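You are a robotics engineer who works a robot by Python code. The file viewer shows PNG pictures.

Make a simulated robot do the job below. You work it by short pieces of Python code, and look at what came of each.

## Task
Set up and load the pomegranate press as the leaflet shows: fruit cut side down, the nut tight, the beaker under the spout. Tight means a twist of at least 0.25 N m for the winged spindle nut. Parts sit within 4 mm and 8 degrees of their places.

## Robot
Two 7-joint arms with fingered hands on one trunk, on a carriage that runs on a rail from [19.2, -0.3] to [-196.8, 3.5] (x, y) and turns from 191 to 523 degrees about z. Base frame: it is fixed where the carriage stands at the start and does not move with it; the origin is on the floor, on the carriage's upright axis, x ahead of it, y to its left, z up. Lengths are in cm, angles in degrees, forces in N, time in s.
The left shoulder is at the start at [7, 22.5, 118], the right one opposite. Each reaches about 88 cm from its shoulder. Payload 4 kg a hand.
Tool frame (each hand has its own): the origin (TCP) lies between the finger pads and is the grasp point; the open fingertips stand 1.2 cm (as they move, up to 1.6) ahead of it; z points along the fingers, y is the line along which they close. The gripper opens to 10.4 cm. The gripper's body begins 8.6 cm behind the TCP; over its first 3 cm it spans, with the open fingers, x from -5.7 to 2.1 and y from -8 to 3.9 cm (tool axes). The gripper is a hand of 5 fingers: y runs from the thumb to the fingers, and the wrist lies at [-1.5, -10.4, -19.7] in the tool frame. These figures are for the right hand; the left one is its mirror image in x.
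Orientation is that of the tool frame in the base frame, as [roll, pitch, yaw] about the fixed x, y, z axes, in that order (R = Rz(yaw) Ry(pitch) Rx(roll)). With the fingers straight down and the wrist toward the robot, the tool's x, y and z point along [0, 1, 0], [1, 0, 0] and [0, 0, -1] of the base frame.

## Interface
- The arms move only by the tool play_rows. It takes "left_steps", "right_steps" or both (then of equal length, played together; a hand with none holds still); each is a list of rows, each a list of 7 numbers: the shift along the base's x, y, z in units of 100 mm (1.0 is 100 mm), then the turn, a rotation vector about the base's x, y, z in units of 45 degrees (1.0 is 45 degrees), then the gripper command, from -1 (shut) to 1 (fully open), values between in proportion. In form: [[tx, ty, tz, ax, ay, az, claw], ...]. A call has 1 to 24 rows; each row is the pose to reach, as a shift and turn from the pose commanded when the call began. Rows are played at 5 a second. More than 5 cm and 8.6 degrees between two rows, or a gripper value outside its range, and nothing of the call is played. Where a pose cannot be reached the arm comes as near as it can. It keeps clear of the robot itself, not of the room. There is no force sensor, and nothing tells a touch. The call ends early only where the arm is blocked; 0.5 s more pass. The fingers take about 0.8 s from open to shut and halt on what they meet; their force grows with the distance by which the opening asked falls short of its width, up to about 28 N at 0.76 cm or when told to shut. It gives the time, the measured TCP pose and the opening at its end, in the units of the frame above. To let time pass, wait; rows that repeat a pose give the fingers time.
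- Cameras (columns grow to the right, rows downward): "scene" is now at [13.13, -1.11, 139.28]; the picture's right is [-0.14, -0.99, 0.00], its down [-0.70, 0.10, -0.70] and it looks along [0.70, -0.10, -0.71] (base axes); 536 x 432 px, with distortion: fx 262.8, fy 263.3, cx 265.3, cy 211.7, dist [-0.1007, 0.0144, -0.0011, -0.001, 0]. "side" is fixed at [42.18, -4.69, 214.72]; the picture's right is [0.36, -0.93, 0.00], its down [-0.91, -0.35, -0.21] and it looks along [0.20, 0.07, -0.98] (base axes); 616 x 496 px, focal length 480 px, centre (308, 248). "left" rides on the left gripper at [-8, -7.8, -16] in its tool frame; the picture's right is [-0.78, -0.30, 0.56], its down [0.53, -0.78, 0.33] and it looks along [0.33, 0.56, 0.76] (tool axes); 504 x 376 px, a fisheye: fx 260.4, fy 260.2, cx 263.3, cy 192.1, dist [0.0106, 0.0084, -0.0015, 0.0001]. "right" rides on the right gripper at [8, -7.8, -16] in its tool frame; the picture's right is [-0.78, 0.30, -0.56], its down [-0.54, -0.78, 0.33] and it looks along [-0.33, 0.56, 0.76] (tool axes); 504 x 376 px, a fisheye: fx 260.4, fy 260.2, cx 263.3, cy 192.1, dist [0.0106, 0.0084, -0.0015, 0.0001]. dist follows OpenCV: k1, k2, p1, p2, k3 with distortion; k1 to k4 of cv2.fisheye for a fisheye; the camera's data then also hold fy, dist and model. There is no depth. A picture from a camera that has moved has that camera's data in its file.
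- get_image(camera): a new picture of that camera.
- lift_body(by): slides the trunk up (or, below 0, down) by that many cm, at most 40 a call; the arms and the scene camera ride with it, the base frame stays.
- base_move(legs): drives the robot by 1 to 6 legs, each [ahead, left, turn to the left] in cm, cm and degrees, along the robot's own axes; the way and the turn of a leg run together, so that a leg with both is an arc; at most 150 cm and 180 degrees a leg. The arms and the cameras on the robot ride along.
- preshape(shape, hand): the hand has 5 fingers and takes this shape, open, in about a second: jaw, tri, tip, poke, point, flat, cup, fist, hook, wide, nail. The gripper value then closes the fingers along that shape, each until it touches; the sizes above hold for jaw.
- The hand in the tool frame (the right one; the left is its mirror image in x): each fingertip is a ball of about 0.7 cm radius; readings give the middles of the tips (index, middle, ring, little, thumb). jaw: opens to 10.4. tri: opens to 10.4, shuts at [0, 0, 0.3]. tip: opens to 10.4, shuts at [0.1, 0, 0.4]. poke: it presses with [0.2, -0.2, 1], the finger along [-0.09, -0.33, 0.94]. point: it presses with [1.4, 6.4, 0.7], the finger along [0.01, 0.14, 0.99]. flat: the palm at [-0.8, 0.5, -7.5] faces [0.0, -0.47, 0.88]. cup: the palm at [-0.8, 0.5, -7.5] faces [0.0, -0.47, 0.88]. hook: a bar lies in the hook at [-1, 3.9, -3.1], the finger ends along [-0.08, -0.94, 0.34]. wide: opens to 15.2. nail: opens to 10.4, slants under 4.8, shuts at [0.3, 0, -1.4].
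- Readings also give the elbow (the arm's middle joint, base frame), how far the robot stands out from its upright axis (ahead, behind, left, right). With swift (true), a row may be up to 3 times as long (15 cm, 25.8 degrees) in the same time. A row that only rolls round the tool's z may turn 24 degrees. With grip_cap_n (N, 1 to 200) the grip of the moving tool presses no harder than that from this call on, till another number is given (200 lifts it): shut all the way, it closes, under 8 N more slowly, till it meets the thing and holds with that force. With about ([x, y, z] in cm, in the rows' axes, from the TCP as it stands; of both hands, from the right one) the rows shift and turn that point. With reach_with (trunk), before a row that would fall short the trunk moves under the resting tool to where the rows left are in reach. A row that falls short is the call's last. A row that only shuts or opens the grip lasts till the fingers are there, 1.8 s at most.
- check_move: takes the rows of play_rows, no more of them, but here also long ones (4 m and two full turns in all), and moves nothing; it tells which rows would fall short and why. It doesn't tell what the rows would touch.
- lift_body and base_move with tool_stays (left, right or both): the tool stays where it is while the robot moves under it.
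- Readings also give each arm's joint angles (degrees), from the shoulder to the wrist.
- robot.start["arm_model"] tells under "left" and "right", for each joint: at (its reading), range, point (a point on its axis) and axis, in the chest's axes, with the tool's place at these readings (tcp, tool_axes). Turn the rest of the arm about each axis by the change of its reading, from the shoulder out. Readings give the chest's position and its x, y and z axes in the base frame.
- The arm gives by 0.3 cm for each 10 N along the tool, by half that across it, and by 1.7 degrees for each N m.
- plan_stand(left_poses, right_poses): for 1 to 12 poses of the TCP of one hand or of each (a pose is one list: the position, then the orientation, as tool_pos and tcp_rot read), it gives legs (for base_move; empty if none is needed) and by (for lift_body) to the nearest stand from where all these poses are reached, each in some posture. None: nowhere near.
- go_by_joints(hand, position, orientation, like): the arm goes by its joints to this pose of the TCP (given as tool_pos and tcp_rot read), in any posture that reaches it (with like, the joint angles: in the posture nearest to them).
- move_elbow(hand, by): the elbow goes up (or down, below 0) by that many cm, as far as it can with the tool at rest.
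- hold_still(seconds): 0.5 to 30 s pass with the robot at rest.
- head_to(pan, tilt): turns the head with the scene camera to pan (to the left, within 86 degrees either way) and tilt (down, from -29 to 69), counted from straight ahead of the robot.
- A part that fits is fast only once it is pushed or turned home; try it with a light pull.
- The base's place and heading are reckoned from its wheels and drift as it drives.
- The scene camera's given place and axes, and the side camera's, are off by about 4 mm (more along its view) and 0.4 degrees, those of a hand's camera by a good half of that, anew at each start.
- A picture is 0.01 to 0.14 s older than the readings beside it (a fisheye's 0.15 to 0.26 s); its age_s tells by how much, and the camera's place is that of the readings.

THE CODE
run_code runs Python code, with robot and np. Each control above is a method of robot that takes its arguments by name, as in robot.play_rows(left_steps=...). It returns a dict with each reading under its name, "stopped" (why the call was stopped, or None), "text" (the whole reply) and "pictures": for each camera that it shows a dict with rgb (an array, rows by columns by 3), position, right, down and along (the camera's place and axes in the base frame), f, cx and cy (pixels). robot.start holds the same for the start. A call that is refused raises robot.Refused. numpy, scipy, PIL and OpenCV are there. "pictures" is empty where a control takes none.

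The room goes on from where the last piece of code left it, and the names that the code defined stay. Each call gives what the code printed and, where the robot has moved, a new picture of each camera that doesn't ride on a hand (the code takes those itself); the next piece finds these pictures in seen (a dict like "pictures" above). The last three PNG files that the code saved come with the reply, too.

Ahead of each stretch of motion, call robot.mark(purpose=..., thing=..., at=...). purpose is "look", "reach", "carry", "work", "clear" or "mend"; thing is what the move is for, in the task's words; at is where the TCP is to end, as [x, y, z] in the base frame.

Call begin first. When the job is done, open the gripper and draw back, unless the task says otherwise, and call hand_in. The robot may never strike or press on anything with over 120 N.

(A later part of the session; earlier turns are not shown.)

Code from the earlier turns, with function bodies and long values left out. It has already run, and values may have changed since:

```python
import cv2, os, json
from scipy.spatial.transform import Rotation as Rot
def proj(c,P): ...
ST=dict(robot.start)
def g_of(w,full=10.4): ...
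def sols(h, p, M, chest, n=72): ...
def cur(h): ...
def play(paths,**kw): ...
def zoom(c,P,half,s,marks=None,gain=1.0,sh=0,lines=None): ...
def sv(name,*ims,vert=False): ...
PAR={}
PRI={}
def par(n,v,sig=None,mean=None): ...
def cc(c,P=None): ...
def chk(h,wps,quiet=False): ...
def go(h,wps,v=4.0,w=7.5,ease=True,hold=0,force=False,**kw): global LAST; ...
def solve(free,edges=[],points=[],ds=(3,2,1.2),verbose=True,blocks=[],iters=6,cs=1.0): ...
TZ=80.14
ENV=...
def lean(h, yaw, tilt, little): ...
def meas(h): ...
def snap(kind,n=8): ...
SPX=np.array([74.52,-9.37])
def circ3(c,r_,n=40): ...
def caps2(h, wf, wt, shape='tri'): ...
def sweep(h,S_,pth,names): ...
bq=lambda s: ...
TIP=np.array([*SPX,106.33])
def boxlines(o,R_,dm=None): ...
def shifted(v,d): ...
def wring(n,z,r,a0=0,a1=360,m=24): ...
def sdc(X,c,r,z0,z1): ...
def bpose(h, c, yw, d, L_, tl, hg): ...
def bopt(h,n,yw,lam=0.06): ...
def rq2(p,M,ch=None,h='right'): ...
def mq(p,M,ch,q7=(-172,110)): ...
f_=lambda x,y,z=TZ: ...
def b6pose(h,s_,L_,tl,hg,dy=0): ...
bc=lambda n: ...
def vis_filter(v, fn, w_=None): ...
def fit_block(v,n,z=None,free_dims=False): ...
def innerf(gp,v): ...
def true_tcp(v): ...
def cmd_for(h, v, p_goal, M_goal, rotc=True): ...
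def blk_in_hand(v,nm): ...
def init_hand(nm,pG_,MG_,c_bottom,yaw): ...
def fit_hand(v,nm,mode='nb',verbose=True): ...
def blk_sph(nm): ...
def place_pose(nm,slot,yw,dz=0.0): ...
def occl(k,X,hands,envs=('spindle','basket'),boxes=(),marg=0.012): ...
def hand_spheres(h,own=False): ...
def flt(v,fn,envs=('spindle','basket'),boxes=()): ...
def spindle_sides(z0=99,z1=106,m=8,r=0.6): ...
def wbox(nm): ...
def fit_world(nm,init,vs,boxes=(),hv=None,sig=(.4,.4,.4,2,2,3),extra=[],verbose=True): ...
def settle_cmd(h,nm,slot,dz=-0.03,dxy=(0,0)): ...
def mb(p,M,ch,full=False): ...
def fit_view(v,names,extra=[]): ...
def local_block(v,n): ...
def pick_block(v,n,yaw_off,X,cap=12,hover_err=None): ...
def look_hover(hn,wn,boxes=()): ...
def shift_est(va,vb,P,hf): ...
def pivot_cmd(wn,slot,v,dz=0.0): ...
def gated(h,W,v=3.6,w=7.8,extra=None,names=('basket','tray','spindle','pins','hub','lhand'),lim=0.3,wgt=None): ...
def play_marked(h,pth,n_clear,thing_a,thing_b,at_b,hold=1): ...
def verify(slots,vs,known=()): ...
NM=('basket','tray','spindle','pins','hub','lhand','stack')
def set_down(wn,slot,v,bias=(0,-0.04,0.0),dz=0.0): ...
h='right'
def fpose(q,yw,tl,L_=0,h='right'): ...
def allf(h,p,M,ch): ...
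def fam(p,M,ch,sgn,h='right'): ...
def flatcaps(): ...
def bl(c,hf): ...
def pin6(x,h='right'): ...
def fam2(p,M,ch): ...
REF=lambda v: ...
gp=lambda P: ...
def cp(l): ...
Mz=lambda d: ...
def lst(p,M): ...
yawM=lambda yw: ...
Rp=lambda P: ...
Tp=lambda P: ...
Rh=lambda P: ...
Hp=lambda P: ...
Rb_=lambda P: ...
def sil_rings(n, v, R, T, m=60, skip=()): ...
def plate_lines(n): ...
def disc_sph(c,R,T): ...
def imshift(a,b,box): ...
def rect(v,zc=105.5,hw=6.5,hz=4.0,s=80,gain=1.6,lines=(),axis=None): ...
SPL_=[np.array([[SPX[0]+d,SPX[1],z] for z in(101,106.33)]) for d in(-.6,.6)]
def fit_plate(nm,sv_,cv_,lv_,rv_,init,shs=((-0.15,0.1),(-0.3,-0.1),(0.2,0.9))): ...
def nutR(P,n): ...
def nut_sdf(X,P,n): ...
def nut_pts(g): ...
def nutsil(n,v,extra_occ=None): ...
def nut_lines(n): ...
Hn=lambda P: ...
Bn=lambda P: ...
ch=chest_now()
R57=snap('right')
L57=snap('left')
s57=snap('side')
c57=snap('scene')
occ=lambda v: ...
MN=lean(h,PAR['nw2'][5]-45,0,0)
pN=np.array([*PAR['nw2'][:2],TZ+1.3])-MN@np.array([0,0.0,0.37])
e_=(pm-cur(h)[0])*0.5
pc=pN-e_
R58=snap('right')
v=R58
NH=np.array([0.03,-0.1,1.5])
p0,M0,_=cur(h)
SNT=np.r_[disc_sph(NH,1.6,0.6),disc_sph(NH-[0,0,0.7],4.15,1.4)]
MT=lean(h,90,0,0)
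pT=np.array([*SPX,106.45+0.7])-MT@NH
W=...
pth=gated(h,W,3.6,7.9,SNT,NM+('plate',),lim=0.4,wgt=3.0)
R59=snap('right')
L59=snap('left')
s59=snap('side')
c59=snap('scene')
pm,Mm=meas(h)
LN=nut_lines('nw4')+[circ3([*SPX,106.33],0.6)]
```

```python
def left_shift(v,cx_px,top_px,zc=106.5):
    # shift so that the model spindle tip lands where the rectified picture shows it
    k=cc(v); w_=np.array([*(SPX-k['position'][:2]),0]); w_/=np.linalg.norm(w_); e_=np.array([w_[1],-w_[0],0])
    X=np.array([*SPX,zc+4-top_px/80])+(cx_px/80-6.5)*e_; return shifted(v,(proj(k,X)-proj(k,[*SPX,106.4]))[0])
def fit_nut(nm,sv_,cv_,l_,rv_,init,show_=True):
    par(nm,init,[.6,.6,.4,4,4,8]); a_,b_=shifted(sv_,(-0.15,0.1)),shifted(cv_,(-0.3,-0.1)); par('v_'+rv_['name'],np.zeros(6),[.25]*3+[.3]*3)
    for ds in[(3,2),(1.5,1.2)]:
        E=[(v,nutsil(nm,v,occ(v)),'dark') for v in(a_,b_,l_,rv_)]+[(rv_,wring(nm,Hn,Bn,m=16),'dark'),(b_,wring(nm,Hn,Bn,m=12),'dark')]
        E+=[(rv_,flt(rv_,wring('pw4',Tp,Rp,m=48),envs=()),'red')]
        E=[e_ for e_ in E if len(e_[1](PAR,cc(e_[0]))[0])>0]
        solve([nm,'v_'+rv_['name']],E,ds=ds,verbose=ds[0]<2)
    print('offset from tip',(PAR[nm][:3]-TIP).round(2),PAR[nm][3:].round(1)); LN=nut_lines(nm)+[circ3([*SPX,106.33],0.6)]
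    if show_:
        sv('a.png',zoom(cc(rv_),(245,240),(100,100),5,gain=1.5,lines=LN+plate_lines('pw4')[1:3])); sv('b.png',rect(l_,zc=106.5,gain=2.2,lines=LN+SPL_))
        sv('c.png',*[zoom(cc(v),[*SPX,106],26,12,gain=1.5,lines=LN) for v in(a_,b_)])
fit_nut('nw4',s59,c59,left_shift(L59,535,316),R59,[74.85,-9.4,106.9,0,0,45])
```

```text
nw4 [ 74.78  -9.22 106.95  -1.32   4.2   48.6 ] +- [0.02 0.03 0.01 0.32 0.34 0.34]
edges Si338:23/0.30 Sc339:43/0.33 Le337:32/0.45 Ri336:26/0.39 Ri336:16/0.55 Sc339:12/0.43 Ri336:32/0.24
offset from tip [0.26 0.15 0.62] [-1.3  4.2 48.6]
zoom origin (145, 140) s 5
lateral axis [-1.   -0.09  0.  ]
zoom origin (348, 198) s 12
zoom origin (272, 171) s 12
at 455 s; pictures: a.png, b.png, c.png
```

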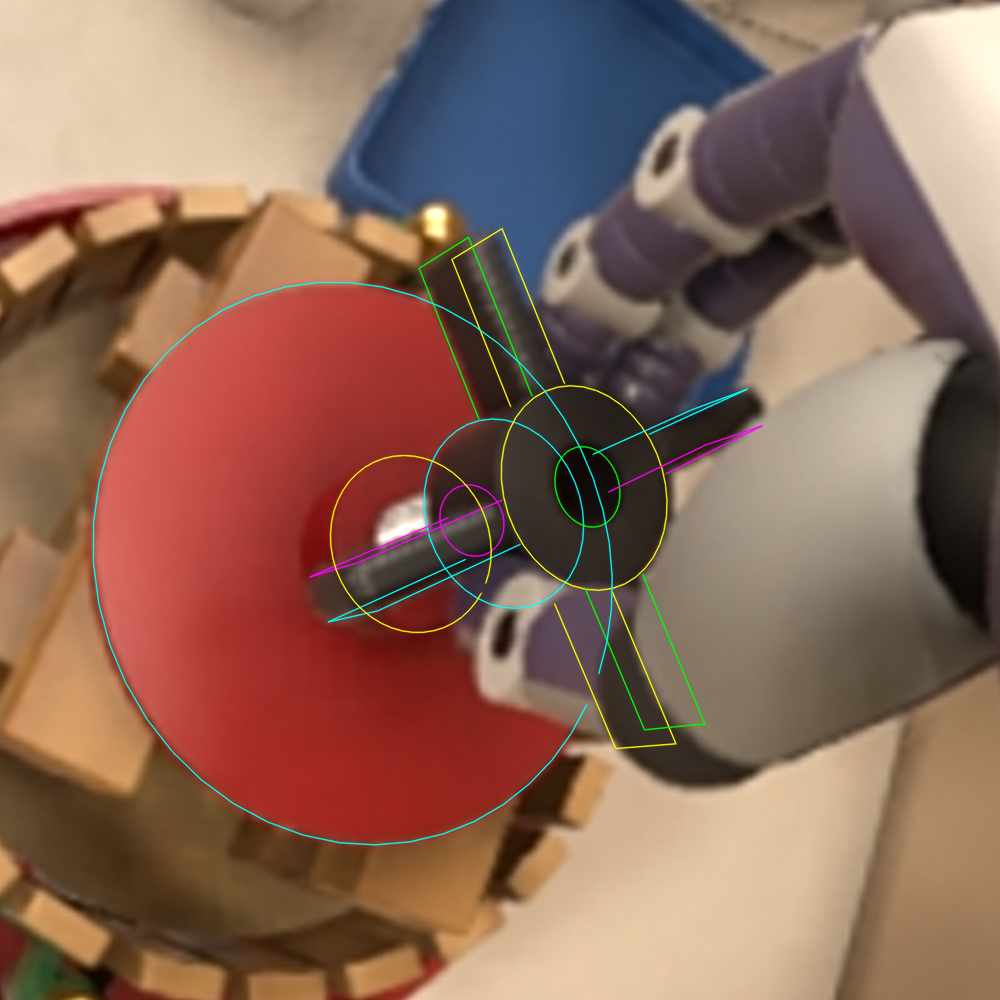

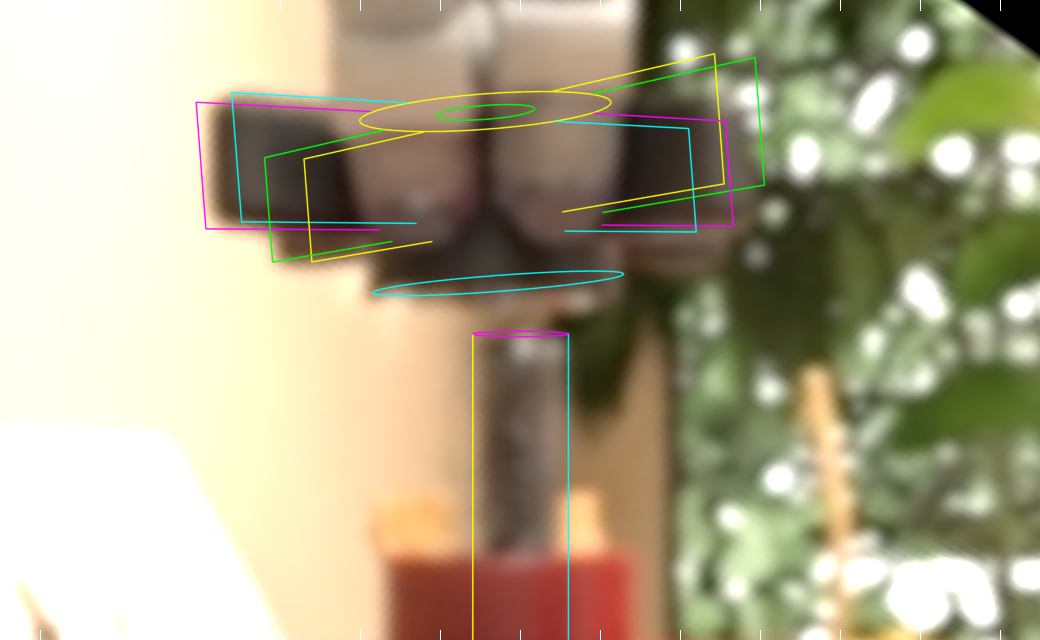

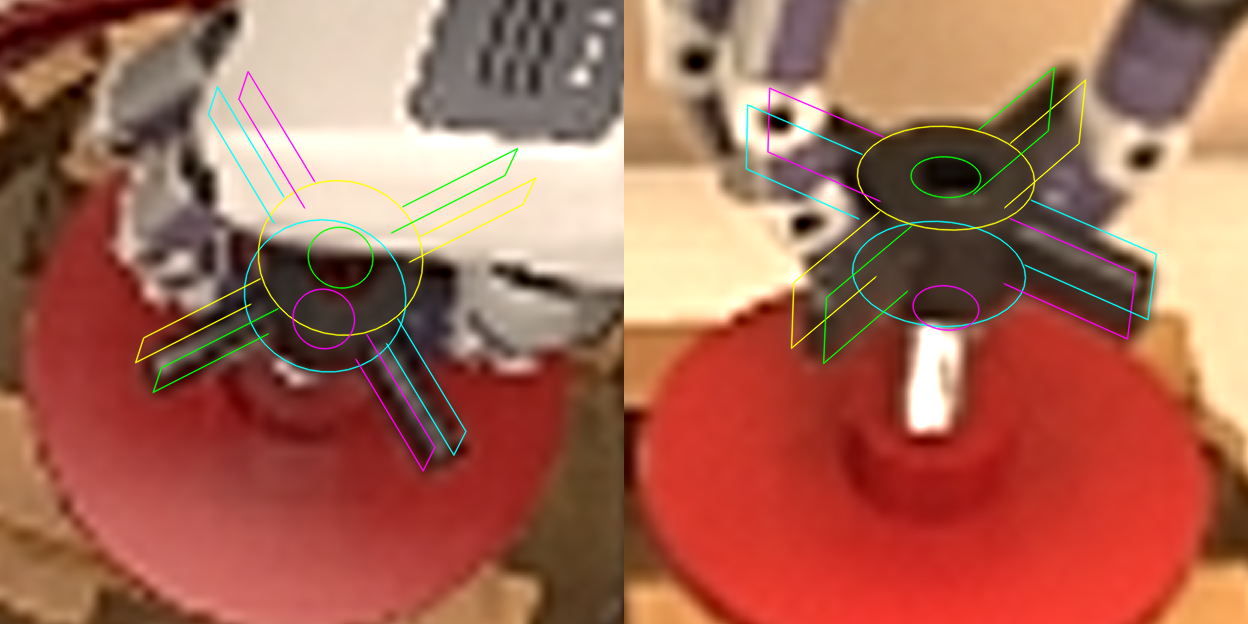

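```python
def fit_nut2(nm,sv_,cv_,rv_,init,dx,dz,ty):
    par(nm,init,[.6,.6,.4,4,4,8]); a_,b_=shifted(sv_,(-0.15,0.1)),shifted(cv_,(-0.3,-0.1)); par('v_'+rv_['name'],np.zeros(6),[.25]*3+[.3]*3)
    blk=[lambda P:np.array([((P[nm][0]-SPX[0])+0.09*(P[nm][1]-SPX[1])-dx)/0.025,(P[nm][2]-106.4-dz)/0.06,(P[nm][4]-ty)/0.3])]
    for ds in[(3,2),(1.5,1.2)]:
        E=[(v,nutsil(nm,v,occ(v)),'dark') for v in(a_,b_,rv_)]+[(rv_,wring(nm,Hn,Bn,m=16),'dark'),(b_,wring(nm,Hn,Bn,m=12),'dark')]
        E+=[(rv_,flt(rv_,wring('pw4',Tp,Rp,m=48),envs=()),'red')]
        solve([nm,'v_'+rv_['name'],'ng'],E,ds=ds,verbose=ds[0]<2,blocks=blk,cs=3)
    print('offset from tip',(PAR[nm][:3]-TIP).round(2),PAR[nm][3:].round(1)); LN=nut_lines(nm)+[circ3([*SPX,106.33],0.6)]
    sv('a.png',zoom(cc(rv_),(245,240),(100,100),5,gain=1.5,lines=LN+plate_lines('pw4')[1:3]))
    sv('c.png',*[zoom(cc(v),[*SPX,106],26,12,gain=1.5,lines=LN) for v in(a_,b_)])
PRI['ng']=(np.array([1.57,2.3,4.1,1.5,0.33,0.62]),np.array([.03,.08,.04,.06,.02,.02]))
fit_nut2('nw4',s59,c59,R59,[74.85,-9.35,106.85,0,0,46],0.34,0.38,0.3); print((true_tcp(R59)[0]-meas(h)[0]).round(2))
```

```text
nw4 [ 74.84  -9.21 106.93   0.39   0.21  48.34] +- [0.02 0.03 0.04 0.74 0.28 0.4 ]
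ng [1.53 2.3  4.11 1.5  0.37 0.62] +- [0.02 0.05 0.02 0.04 0.01 0.01]
edges Si338:23/0.23 Sc339:44/0.20 Ri336:27/0.42 Ri336:16/0.12 Sc339:12/0.26 Ri336:32/0.26
offset from tip [0.32 0.16 0.6 ] [ 0.4  0.2 48.3]
zoom origin (145, 140) s 5
zoom origin (348, 198) s 12
zoom origin (272, 171) s 12
[0.01 0.06 0.11]
at 455 s; pictures: a.png, c.png
```

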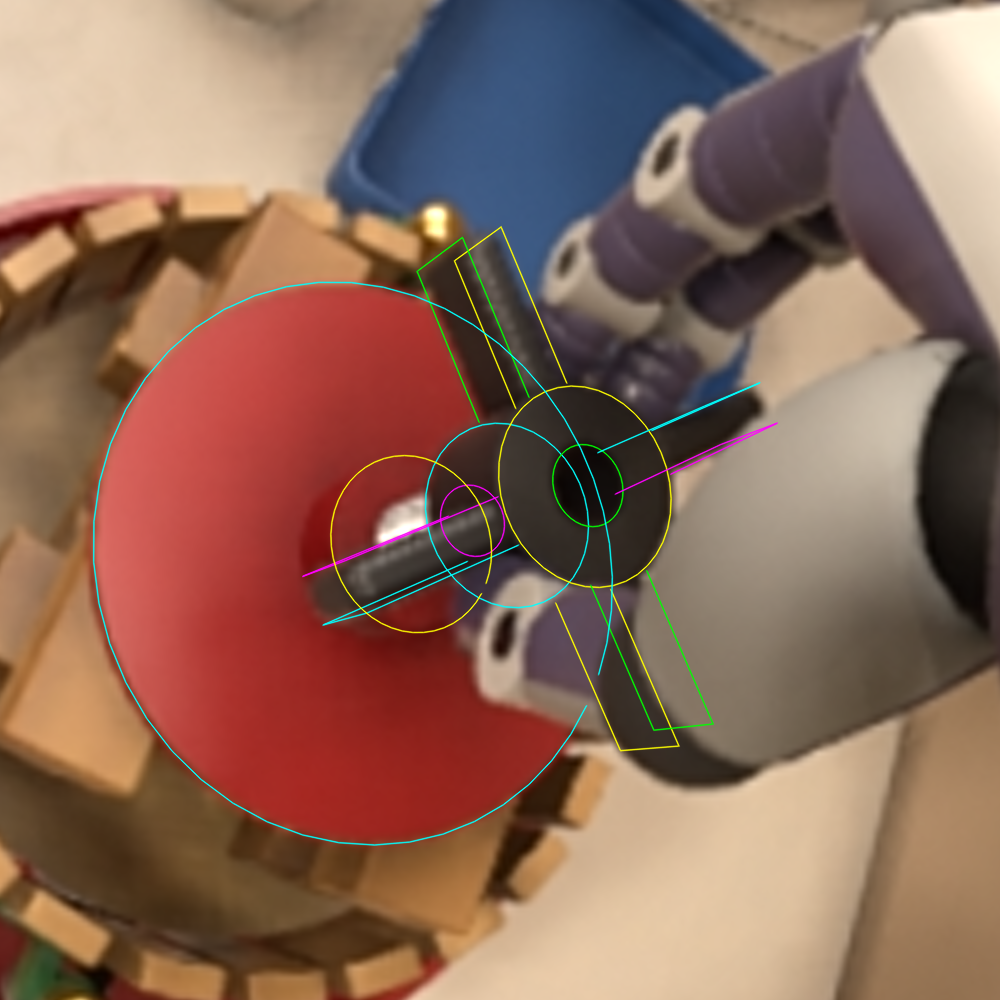

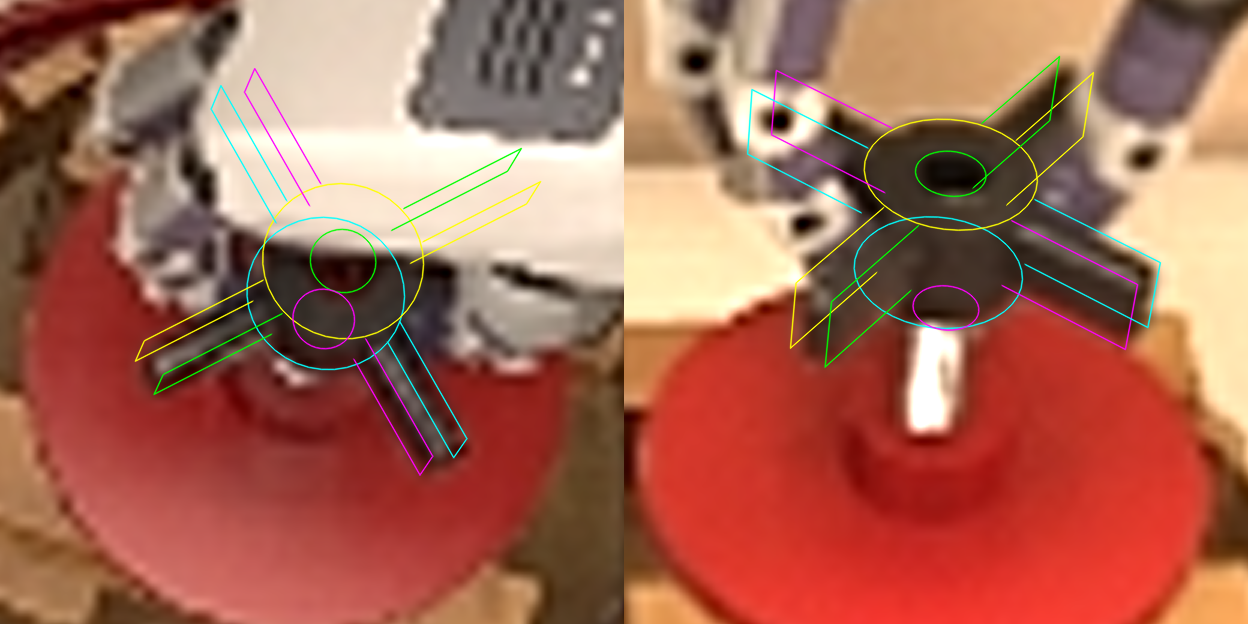

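```python
pmA=meas(h)[0]; p0,M0,_=cur(h); p1=p0+[-0.27,-0.13,-0.25]
go(h,[(p1,M0,-1,0.3)],hold=1); print((meas(h)[0]-pmA).round(2))
R60=snap('right'); L60=snap('left'); s60=snap('side'); c60=snap('scene')
sv('b.png',rect(L60,zc=106.5,hw=4,gain=2.2))
par('nw5',PAR['nw4']+[-0.27,-0.13,-0.25,0,0,0],[.4,.4,.1,1,1,3]); b_=shifted(c60,(-0.3,-0.1)); a_=shifted(s60,(-0.15,0.1))
for ds in[(2,),(1.5,1.2)]: solve(['nw5'],[(v,nutsil('nw5',v,occ(v)),'dark') for v in(a_,b_)]+[(b_,wring('nw5',Hn,Bn,m=12),'dark')],ds=ds,verbose=ds[0]<2)
print((PAR['nw5'][:3]-TIP).round(2))
sv('c.png',*[zoom(cc(v),[*SPX,106],22,14,gain=1.5,lines=nut_lines('nw5')[:3]+[circ3([*SPX,z],0.6) for z in(104,106.33)]) for v in(a_,b_)])
```

```text
right pos [ 74.32  -9.43 108.37] rpy [179.9, -0.1, -179.9] w 2.63 | err [ 0.04 -0.03 -0.03] 0.2 deg q [74.4, 44.1, -60.3, 93.0, 102.7, -79.9, -38.2] elb [54.53, -41.68, 118.04]
[-0.39 -0.11 -0.32]
lateral axis [-1.   -0.09  0.  ]
nw5 [ 74.4   -9.38 106.62   0.52   0.15  49.78] +- [0.06 0.04 0.05 0.84 0.78 0.69]
edges Si342:19/0.22 Sc343:43/0.21 Sc343:12/0.11
[-0.12 -0.01  0.29]
zoom origin (352, 202) s 14
zoom origin (276, 175) s 14
at 456 s; pictures: scene, side, b.png, c.png
```

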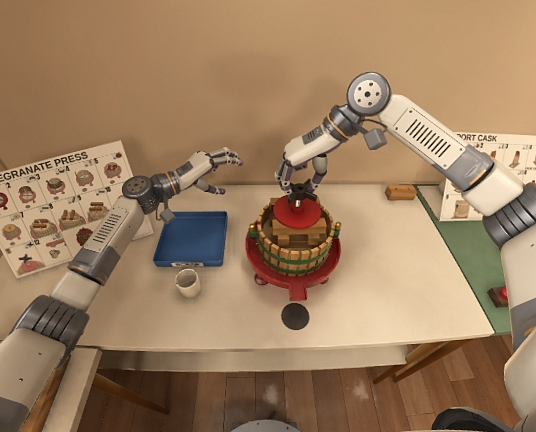

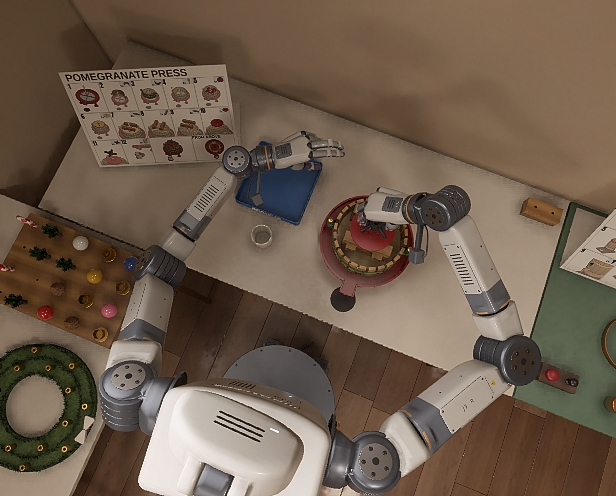

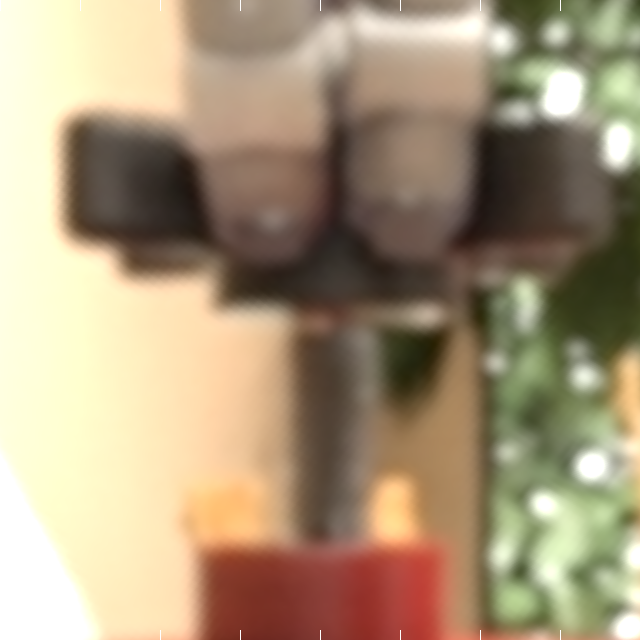

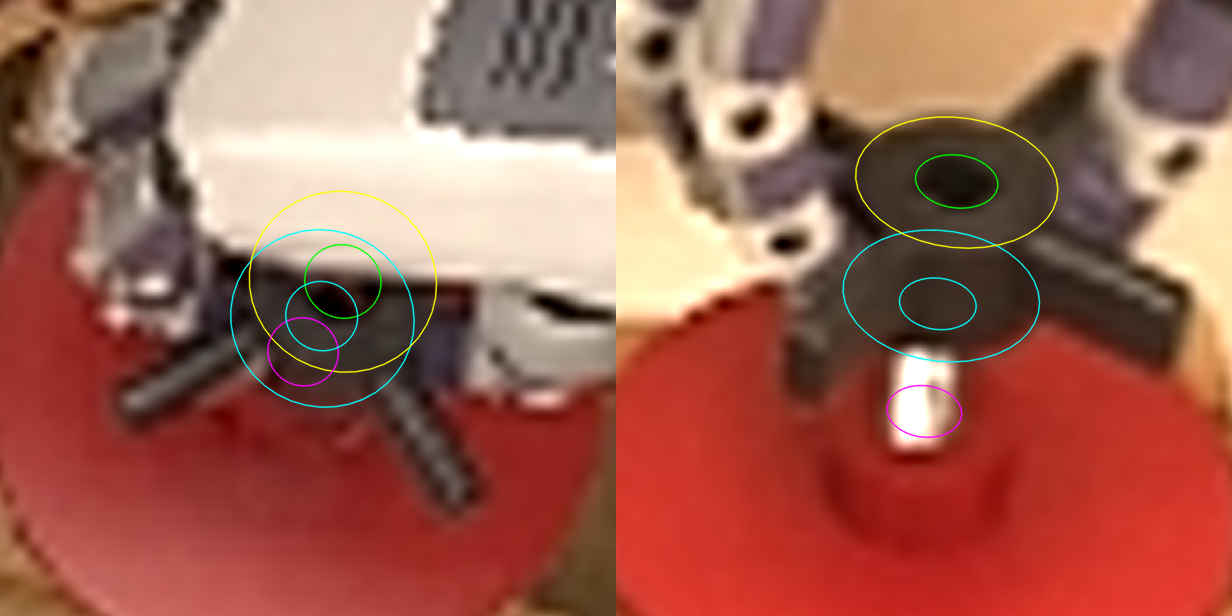

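```python
pmA=meas(h)[0]; p0,M0,_=cur(h); p1=p0+[0.04,0.0,-0.6]
go(h,[(p1,M0,-1,0.2)],hold=1); print((meas(h)[0]-pmA).round(2),np.array(ST[h+'_fingertips']).round(2)[[0,1,4]])
L61=snap('left'); sv('b.png',rect(L60,zc=106.5,hw=4,gain=2.2),rect(L61,zc=106.5,hw=4,gain=2.2))
```

```text
right pos [ 74.26  -9.29 107.76] rpy [179.9, -0.1, -179.9] w 2.63 | err [-0.06  0.11 -0.04] 0.2 deg q [73.8, 44.0, -60.5, 93.0, 102.3, -79.3, -38.5] elb [54.56, -41.87, 117.73]
[-0.06  0.14 -0.61] [[ 0.74  2.04  0.38]
 [-0.96  2.04  0.38]
 [-0.09 -2.11  0.36]]
lateral axis [-1.   -0.09  0.  ]
lateral axis [-1.   -0.09  0.  ]
at 457 s; pictures: scene, side, b.png
```

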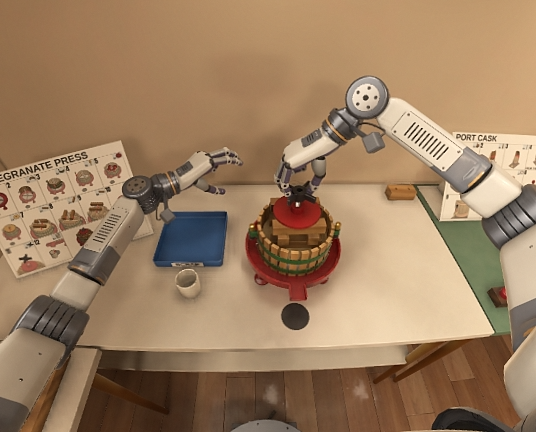

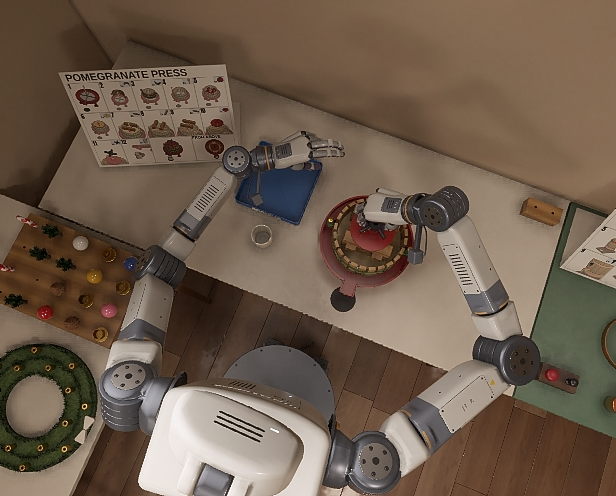

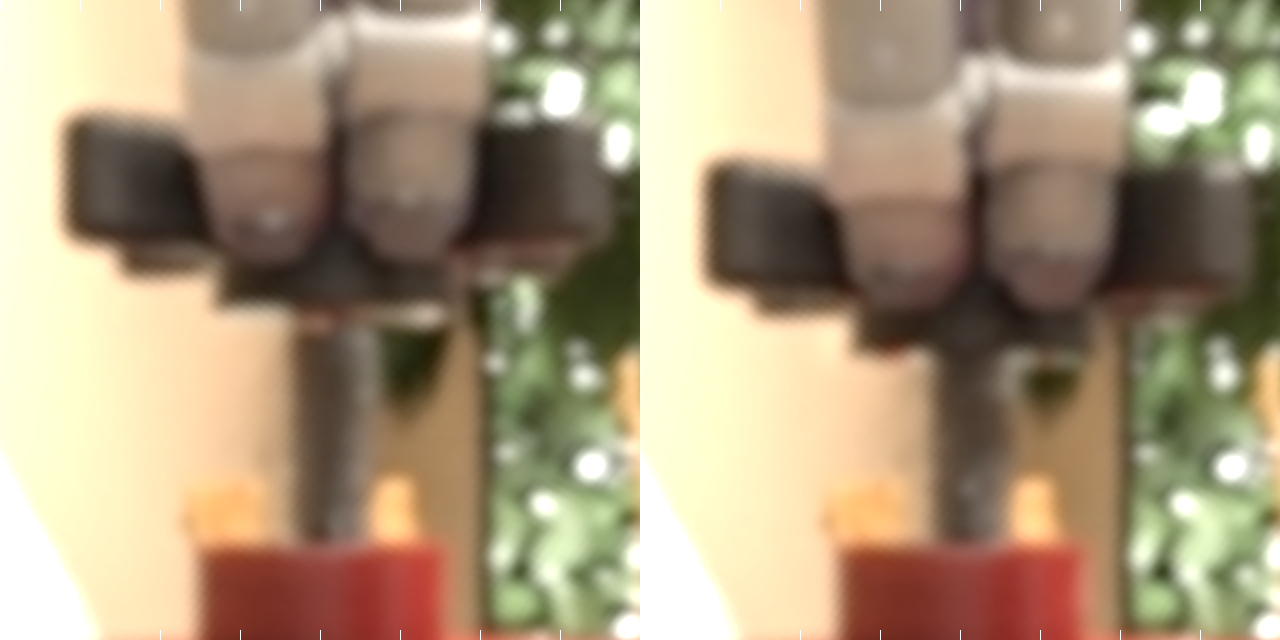

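```python
for i in range(5):
    p0,M0,_=cur(h); p1=p0+[0,0,-0.45]
    play({h:[(p0+[0,0,-0.25],M0,-1),(p1,M0,-1)]}); ez=meas(h)[0][2]-p1[2]; print(round(ez,2),np.array(ST[h+'_fingertips']).round(2)[[0,1,4]].tolist())
    if ez>0.1: break
L62=snap('left'); sv('b.png',rect(L61,zc=106.5,hw=4,gain=2.2),rect(L62,zc=106.5,hw=4,gain=2.2))
```

```text
right pos [ 74.25  -9.34 107.28] rpy [179.9, -0.1, -179.9] w 2.63 | err [-0.07  0.06 -0.07] 0.2 deg q [73.3, 44.0, -60.6, 93.0, 102.0, -79.0, -38.7] elb [54.88, -41.83, 117.49]
-0.07 [[0.74, 2.04, 0.38], [-0.96, 2.04, 0.38], [-0.09, -2.11, 0.36]]
right pos [ 74.32  -9.28 106.84] rpy [179.9, -0.1, -179.9] w 2.63 | err [-0.    0.12 -0.06] 0.2 deg q [72.8, 44.1, -60.7, 93.1, 101.8, -78.6, -39.0] elb [54.74, -41.92, 117.57]
-0.06 [[0.74, 2.04, 0.38], [-0.96, 2.04, 0.38], [-0.09, -2.11, 0.36]]
right pos [ 74.36  -9.31 106.69] rpy [180.0, 0.0, -180.0] w 2.63 | err [0.04 0.09 0.24] 0.0 deg q [72.6, 44.2, -60.7, 93.2, 101.5, -78.4, -39.1] elb [54.57, -42.03, 117.48]
0.24 [[0.84, 1.98, 0.29], [-0.87, 1.96, 0.32], [-0.09, -2.11, 0.36]]
lateral axis [-1.   -0.09  0.  ]
lateral axis [-1.  -0.1  0. ]
at 459 s; pictures: scene, side, b.png
```

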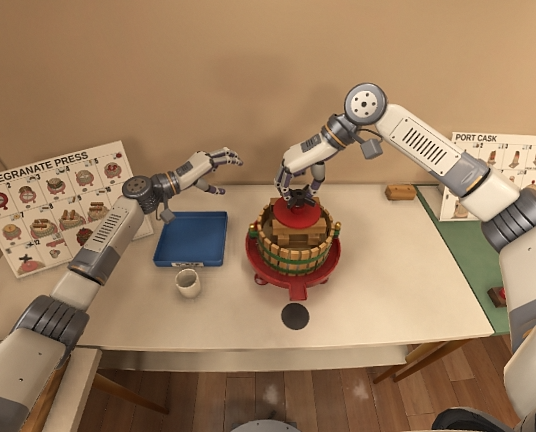

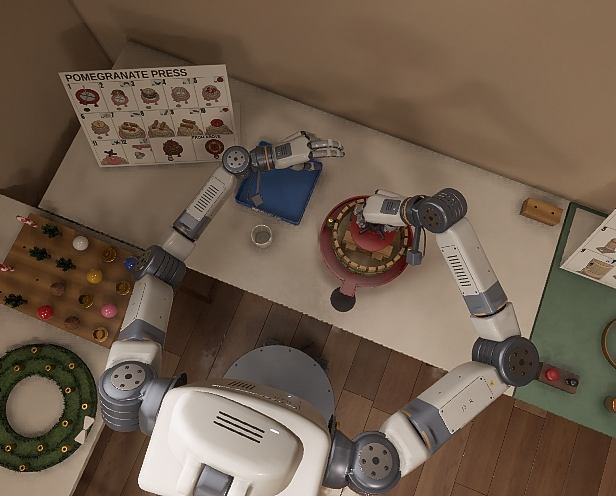

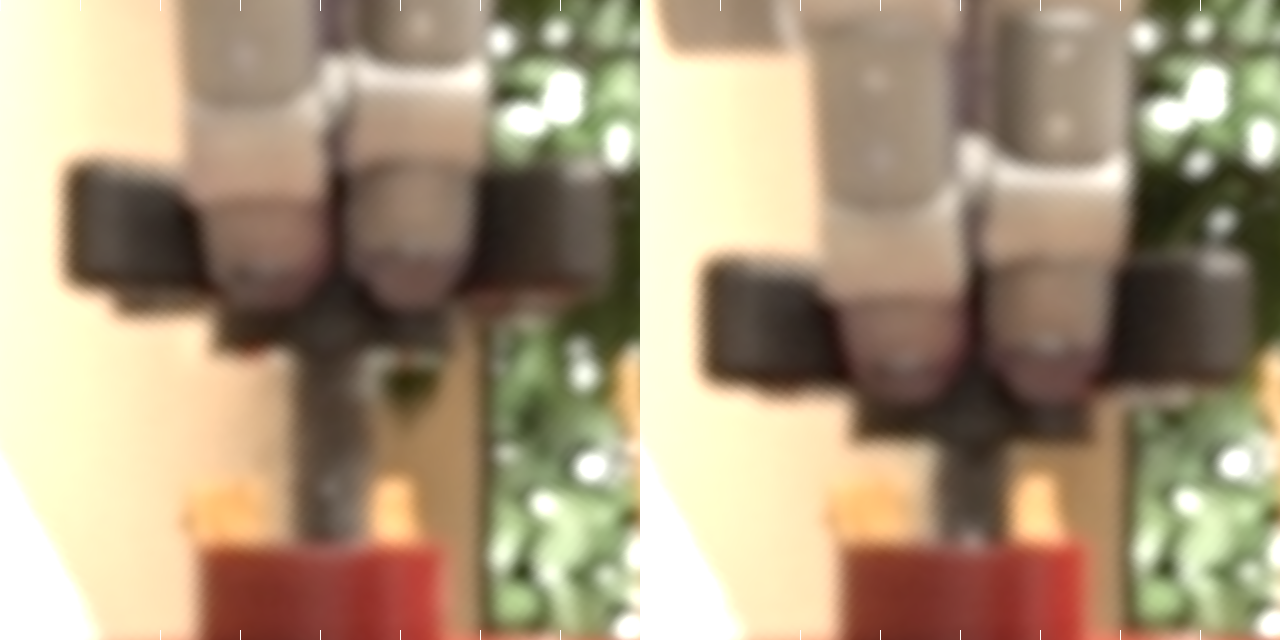

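```python
AX=np.array([74.5,-9.33,0]); NHh=np.array([-0.1,0.04,0])
p0,M0,_=cur(h); z0=p0[2]; e0=p0-(AX-M0@NHh); e0[2]=0; print(e0.round(2))
def turn_rows(y0,y1,z0,z1,step,e0=np.zeros(3),g=-1):
    n=int(np.ceil(abs(y1-y0)/step))+1; t=np.arange(1,n+1)/n; t=np.clip(t*n-0.5,0,n-1)/(n-1); t[-1]=1; out=[]
    for s in t:
        M=lean('right',y0+(y1-y0)*s,0,0); p=AX-M@NHh+e0*(1-s); p[2]=z0+(z1-z0)*s; out.append((p,M,g))
    return out
pth=turn_rows(90,-40,z0,z0-0.03,8.3,e0); assert chk(h,pth)
robot.mark(purpose='work',thing='winged nut',at=pth[-1][0].round(1).tolist())
play({h:pth+[pth[-1]]}); print(np.array(ST[h+'_fingertips']).round(2)[[0,1,4]].tolist(), Rot.from_matrix(meas(h)[1]@cur(h)[1].T).as_rotvec(degrees=True).round(2))
L63=snap('left'); R63=snap('right'); sv('b.png',rect(L62,zc=106.5,hw=4.5,gain=2.2),rect(L63,zc=106.5,hw=4.5,gain=2.2)); sv('a.png',zoom(cc(R63),(245,240),(100,100),4,gain=1.6))
```

```text
[-0.08 -0.03  0.  ]
every row is in reach
right pos [ 74.63  -9.26 106.58] rpy [-180.0, -0.4, 49.7] w 2.82 | err [ 0.09 -0.03  0.16] 0.5 deg q [88.4, 31.5, -84.6, 108.0, 56.4, -112.5, 114.1] elb [59.42, -35.04, 123.63]
[[0.94, 2.18, 0.37], [-0.73, 2.15, 0.34], [0.12, -1.99, 0.21]] [ 0.31 -0.26 -0.3 ]
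lateral axis [-1.  -0.1  0. ]
lateral axis [-1.   -0.09  0.  ]
zoom origin (145, 140) s 4
at 463 s; pictures: scene, side, b.png, a.png
```

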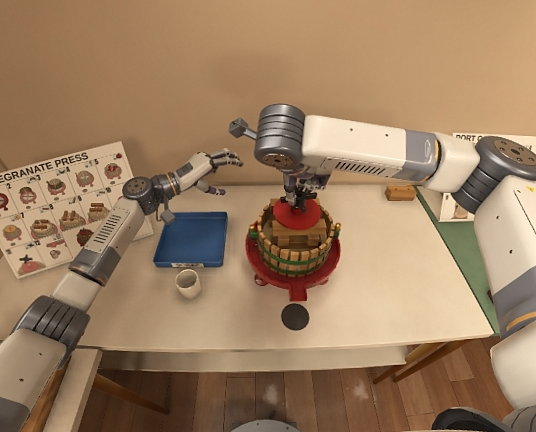

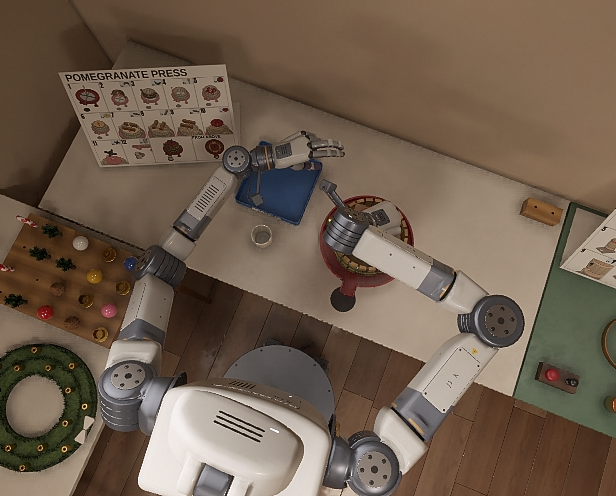

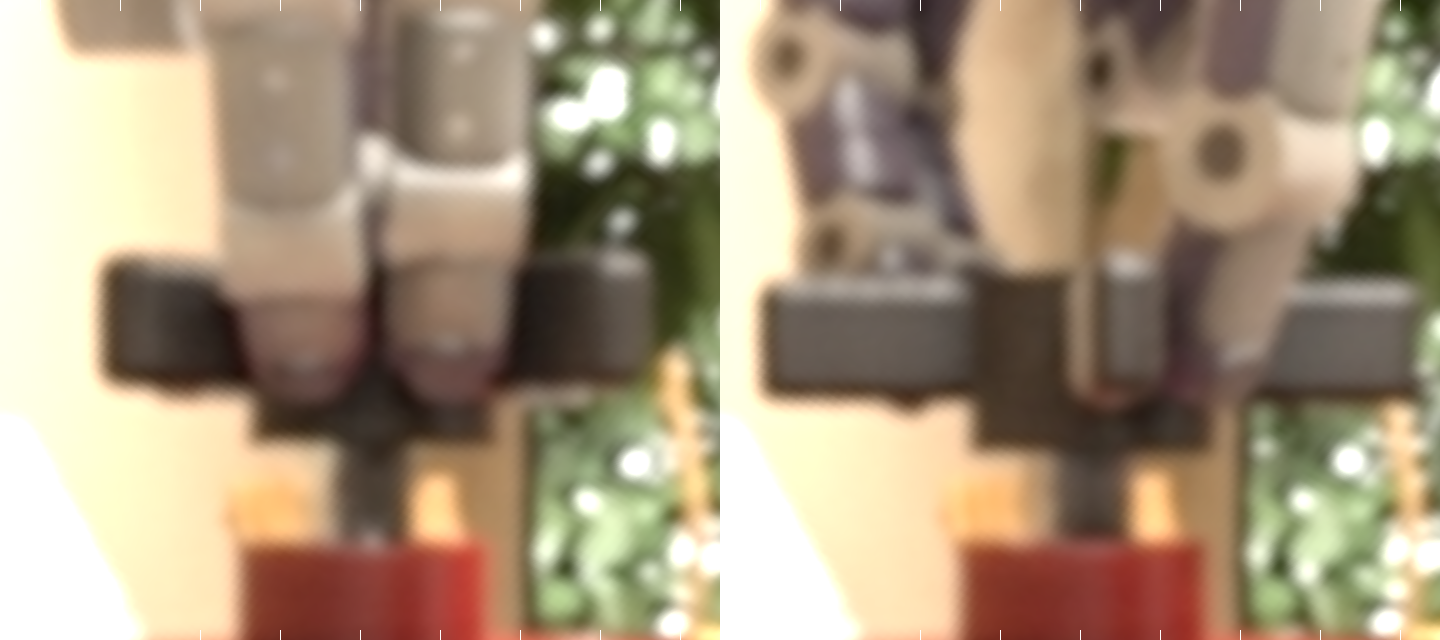

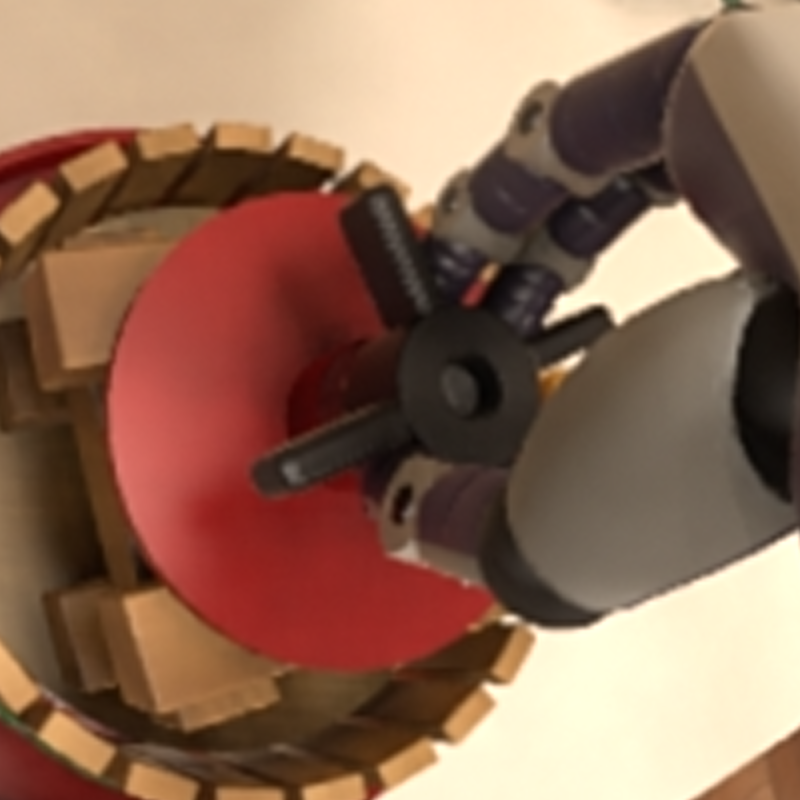

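```python
def gap_of(v,xs=(0.75,1.3),pr=False):
    k=cc(v); w_=np.array([*(SPX-k['position'][:2]),0]); w_/=np.linalg.norm(w_); e_=np.array([w_[1],-w_[0],0]); z=np.arange(102.6,105.9,0.01); prof=0
    for a in np.linspace(*xs,8):
        X=np.array([*SPX,0])+(0.15-a)*e_+z[:,None]*np.array([0,0,1.]); uv=proj(k,X).astype(np.float32); prof=prof+cv2.remap(v['f32'],uv[None,:,0],uv[None,:,1],cv2.INTER_CUBIC)[0]/8
    G_=prof[:,1]; d=np.gradient(G_); i0=np.argmax(np.where(z<104.1,d,-9)); i1=np.argmin(np.where(z>z[i0],d,9)); return round(z[i0],2),round(z[i1],2),round(z[i1]-z[i0],2)
print([gap_of(v) for v in(L62,L63)])
Sl=caps2('left',8,8,'tri'); pl,Ml=meas('left'); LS=(Sl[:,:3]@Ml.T+pl,Sl[:,3])
THB=np.array([0,-5.9,0.2]); So10=caps2(h,9.7,9.7,'tri')
def thumb_pose(phi,R,z,yw):
    M=lean('right',yw,0,0); t=np.array([AX[0]+R*np.cos(np.radians(phi)),AX[1]+R*np.sin(np.radians(phi)),z]); return t-M@THB,M
ENV['nhub']=lambda X:sdc(X,AX[:2],1.58,104.8,107.15)
for yw in(-40,-20,0,15,30):
    ps=[thumb_pose(ph,3.3,106.2,yw) for ph in range(0,360,45)]
    ms=[]
    for p,M in ps:
        s=[y for y in sols('right',p,M,ch,36) if y[1][2]<-30 and y[1][0]<150 and y[2][1]<-15 and 112<y[2][2]<126 and y[1][5]<0]; ms.append(bq(s)[0] if s else -1)
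    print(yw,ms,sweep(h,So10,ps,('lhand','nhub','plate')))
```

```text
[(np.float64(103.72), np.float64(104.98), np.float64(1.26)), (np.float64(103.71), np.float64(104.86), np.float64(1.15))]
-40 [11, 8, 5, 3, 4, 7, 10, 12] {'lhand': 14.67, 'nhub': 0.59, 'plate': 2.15}
-20 [24, 21, 18, 16, 17, 20, 23, 25] {'lhand': 12.11, 'nhub': 0.62, 'plate': 2.15}
0 [37, 34, 31, 30, 31, 33, 37, 38] {'lhand': 8.21, 'nhub': 0.59, 'plate': 2.14}
15 [46, 43, 41, 36, 33, 34, 39, 45] {'lhand': 5.7, 'nhub': 0.61, 'plate': 2.14}
30 [49, 48, 43, 38, 34, 35, 40, 46] {'lhand': 3.73, 'nhub': 0.61, 'plate': 2.12}
at 463 s; pictures: none, as the robot has not moved
```

```python
PITCH=0.31; zt0=106.2
def spin_rows(ph0,ph1,step,z_of,yw_of,R=3.42,ease_in=True,ease_out=True):
    n=int(np.ceil(abs(ph1-ph0)/step)); w=np.ones(n+int(ease_in)+int(ease_out))
    if ease_in: w[0]=0.4; w[1]=0.75
    if ease_out: w[-1]=0.35; w[-2]=0.7
    ph=ph0+(ph1-ph0)*np.cumsum(w)/w.sum(); out=[]
    for i,a in enumerate(ph): out.append((*thumb_pose(a,R if i<len(ph)-1 else min(R,3.3),z_of(a),yw_of(i)),1.0))
    return out
p0,M0,_=cur(h)
pre=[(p0,M0,0.3),(p0,M0,1.0),(*thumb_pose(139,5.0,zt0,-40),1.0),(*thumb_pose(136,3.9,zt0,-39),1.0),(*thumb_pose(130,3.4,zt0,-36),1.0)]
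PHI=117-900; zf=lambda a:zt0-PITCH*max(117-a,0)/360
pth=pre+spin_rows(130,PHI,30,zf,lambda i:min(-36+6*(i+1),10))
print(len(pth),sweep(h,So10,pth[4:],('lhand','nhub','plate')), max(np.linalg.norm(a[0]-b[0]) for a,b in zip(pth,pth[1:])))
assert chk(h,pth[:24],True)
robot.mark(purpose='work',thing='winged nut',at=pth[-1][0].round(1).tolist())
play({h:pth+[pth[-1]]}); print(np.array(ST[h+'_fingertips']).round(2)[[0,1,4]].tolist(), Rot.from_matrix(meas(h)[1]@cur(h)[1].T).as_rotvec(degrees=True).round(2))
L64=snap('left'); R64=snap('right'); s64=snap('side'); c64=snap('scene'); print(gap_of(L64))
sv('b.png',rect(L64,zc=105.5,hw=6,gain=2.2)); sv('a.png',zoom(cc(R64),(225,260),(110,100),4,gain=1.6),zoom(cc(c64),[*SPX,105],28,12,gain=1.5))
```

```text
38 {'lhand': 6.14, 'nhub': 0.65, 'plate': 1.7} 1.958828050400694
right pos [ 81.96 -11.08 105.69] rpy [-179.8, -0.1, 100.0] w 9.09 | err [0.15 0.17 0.06] 0.2 deg q [89.5, 44.7, -87.0, 101.5, 59.9, -70.9, 57.1] elb [55.22, -41.75, 123.82]
[[0.87, 5.78, 0.18], [-0.82, 5.93, 0.28], [-0.07, -5.24, 0.22]] [0.06 0.21 0.  ]
(np.float64(103.77), np.float64(104.14), np.float64(0.37))
lateral axis [-1.   -0.09  0.  ]
zoom origin (115, 160) s 4
zoom origin (270, 173) s 12
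at 484 s; pictures: scene, side, b.png, a.png
```

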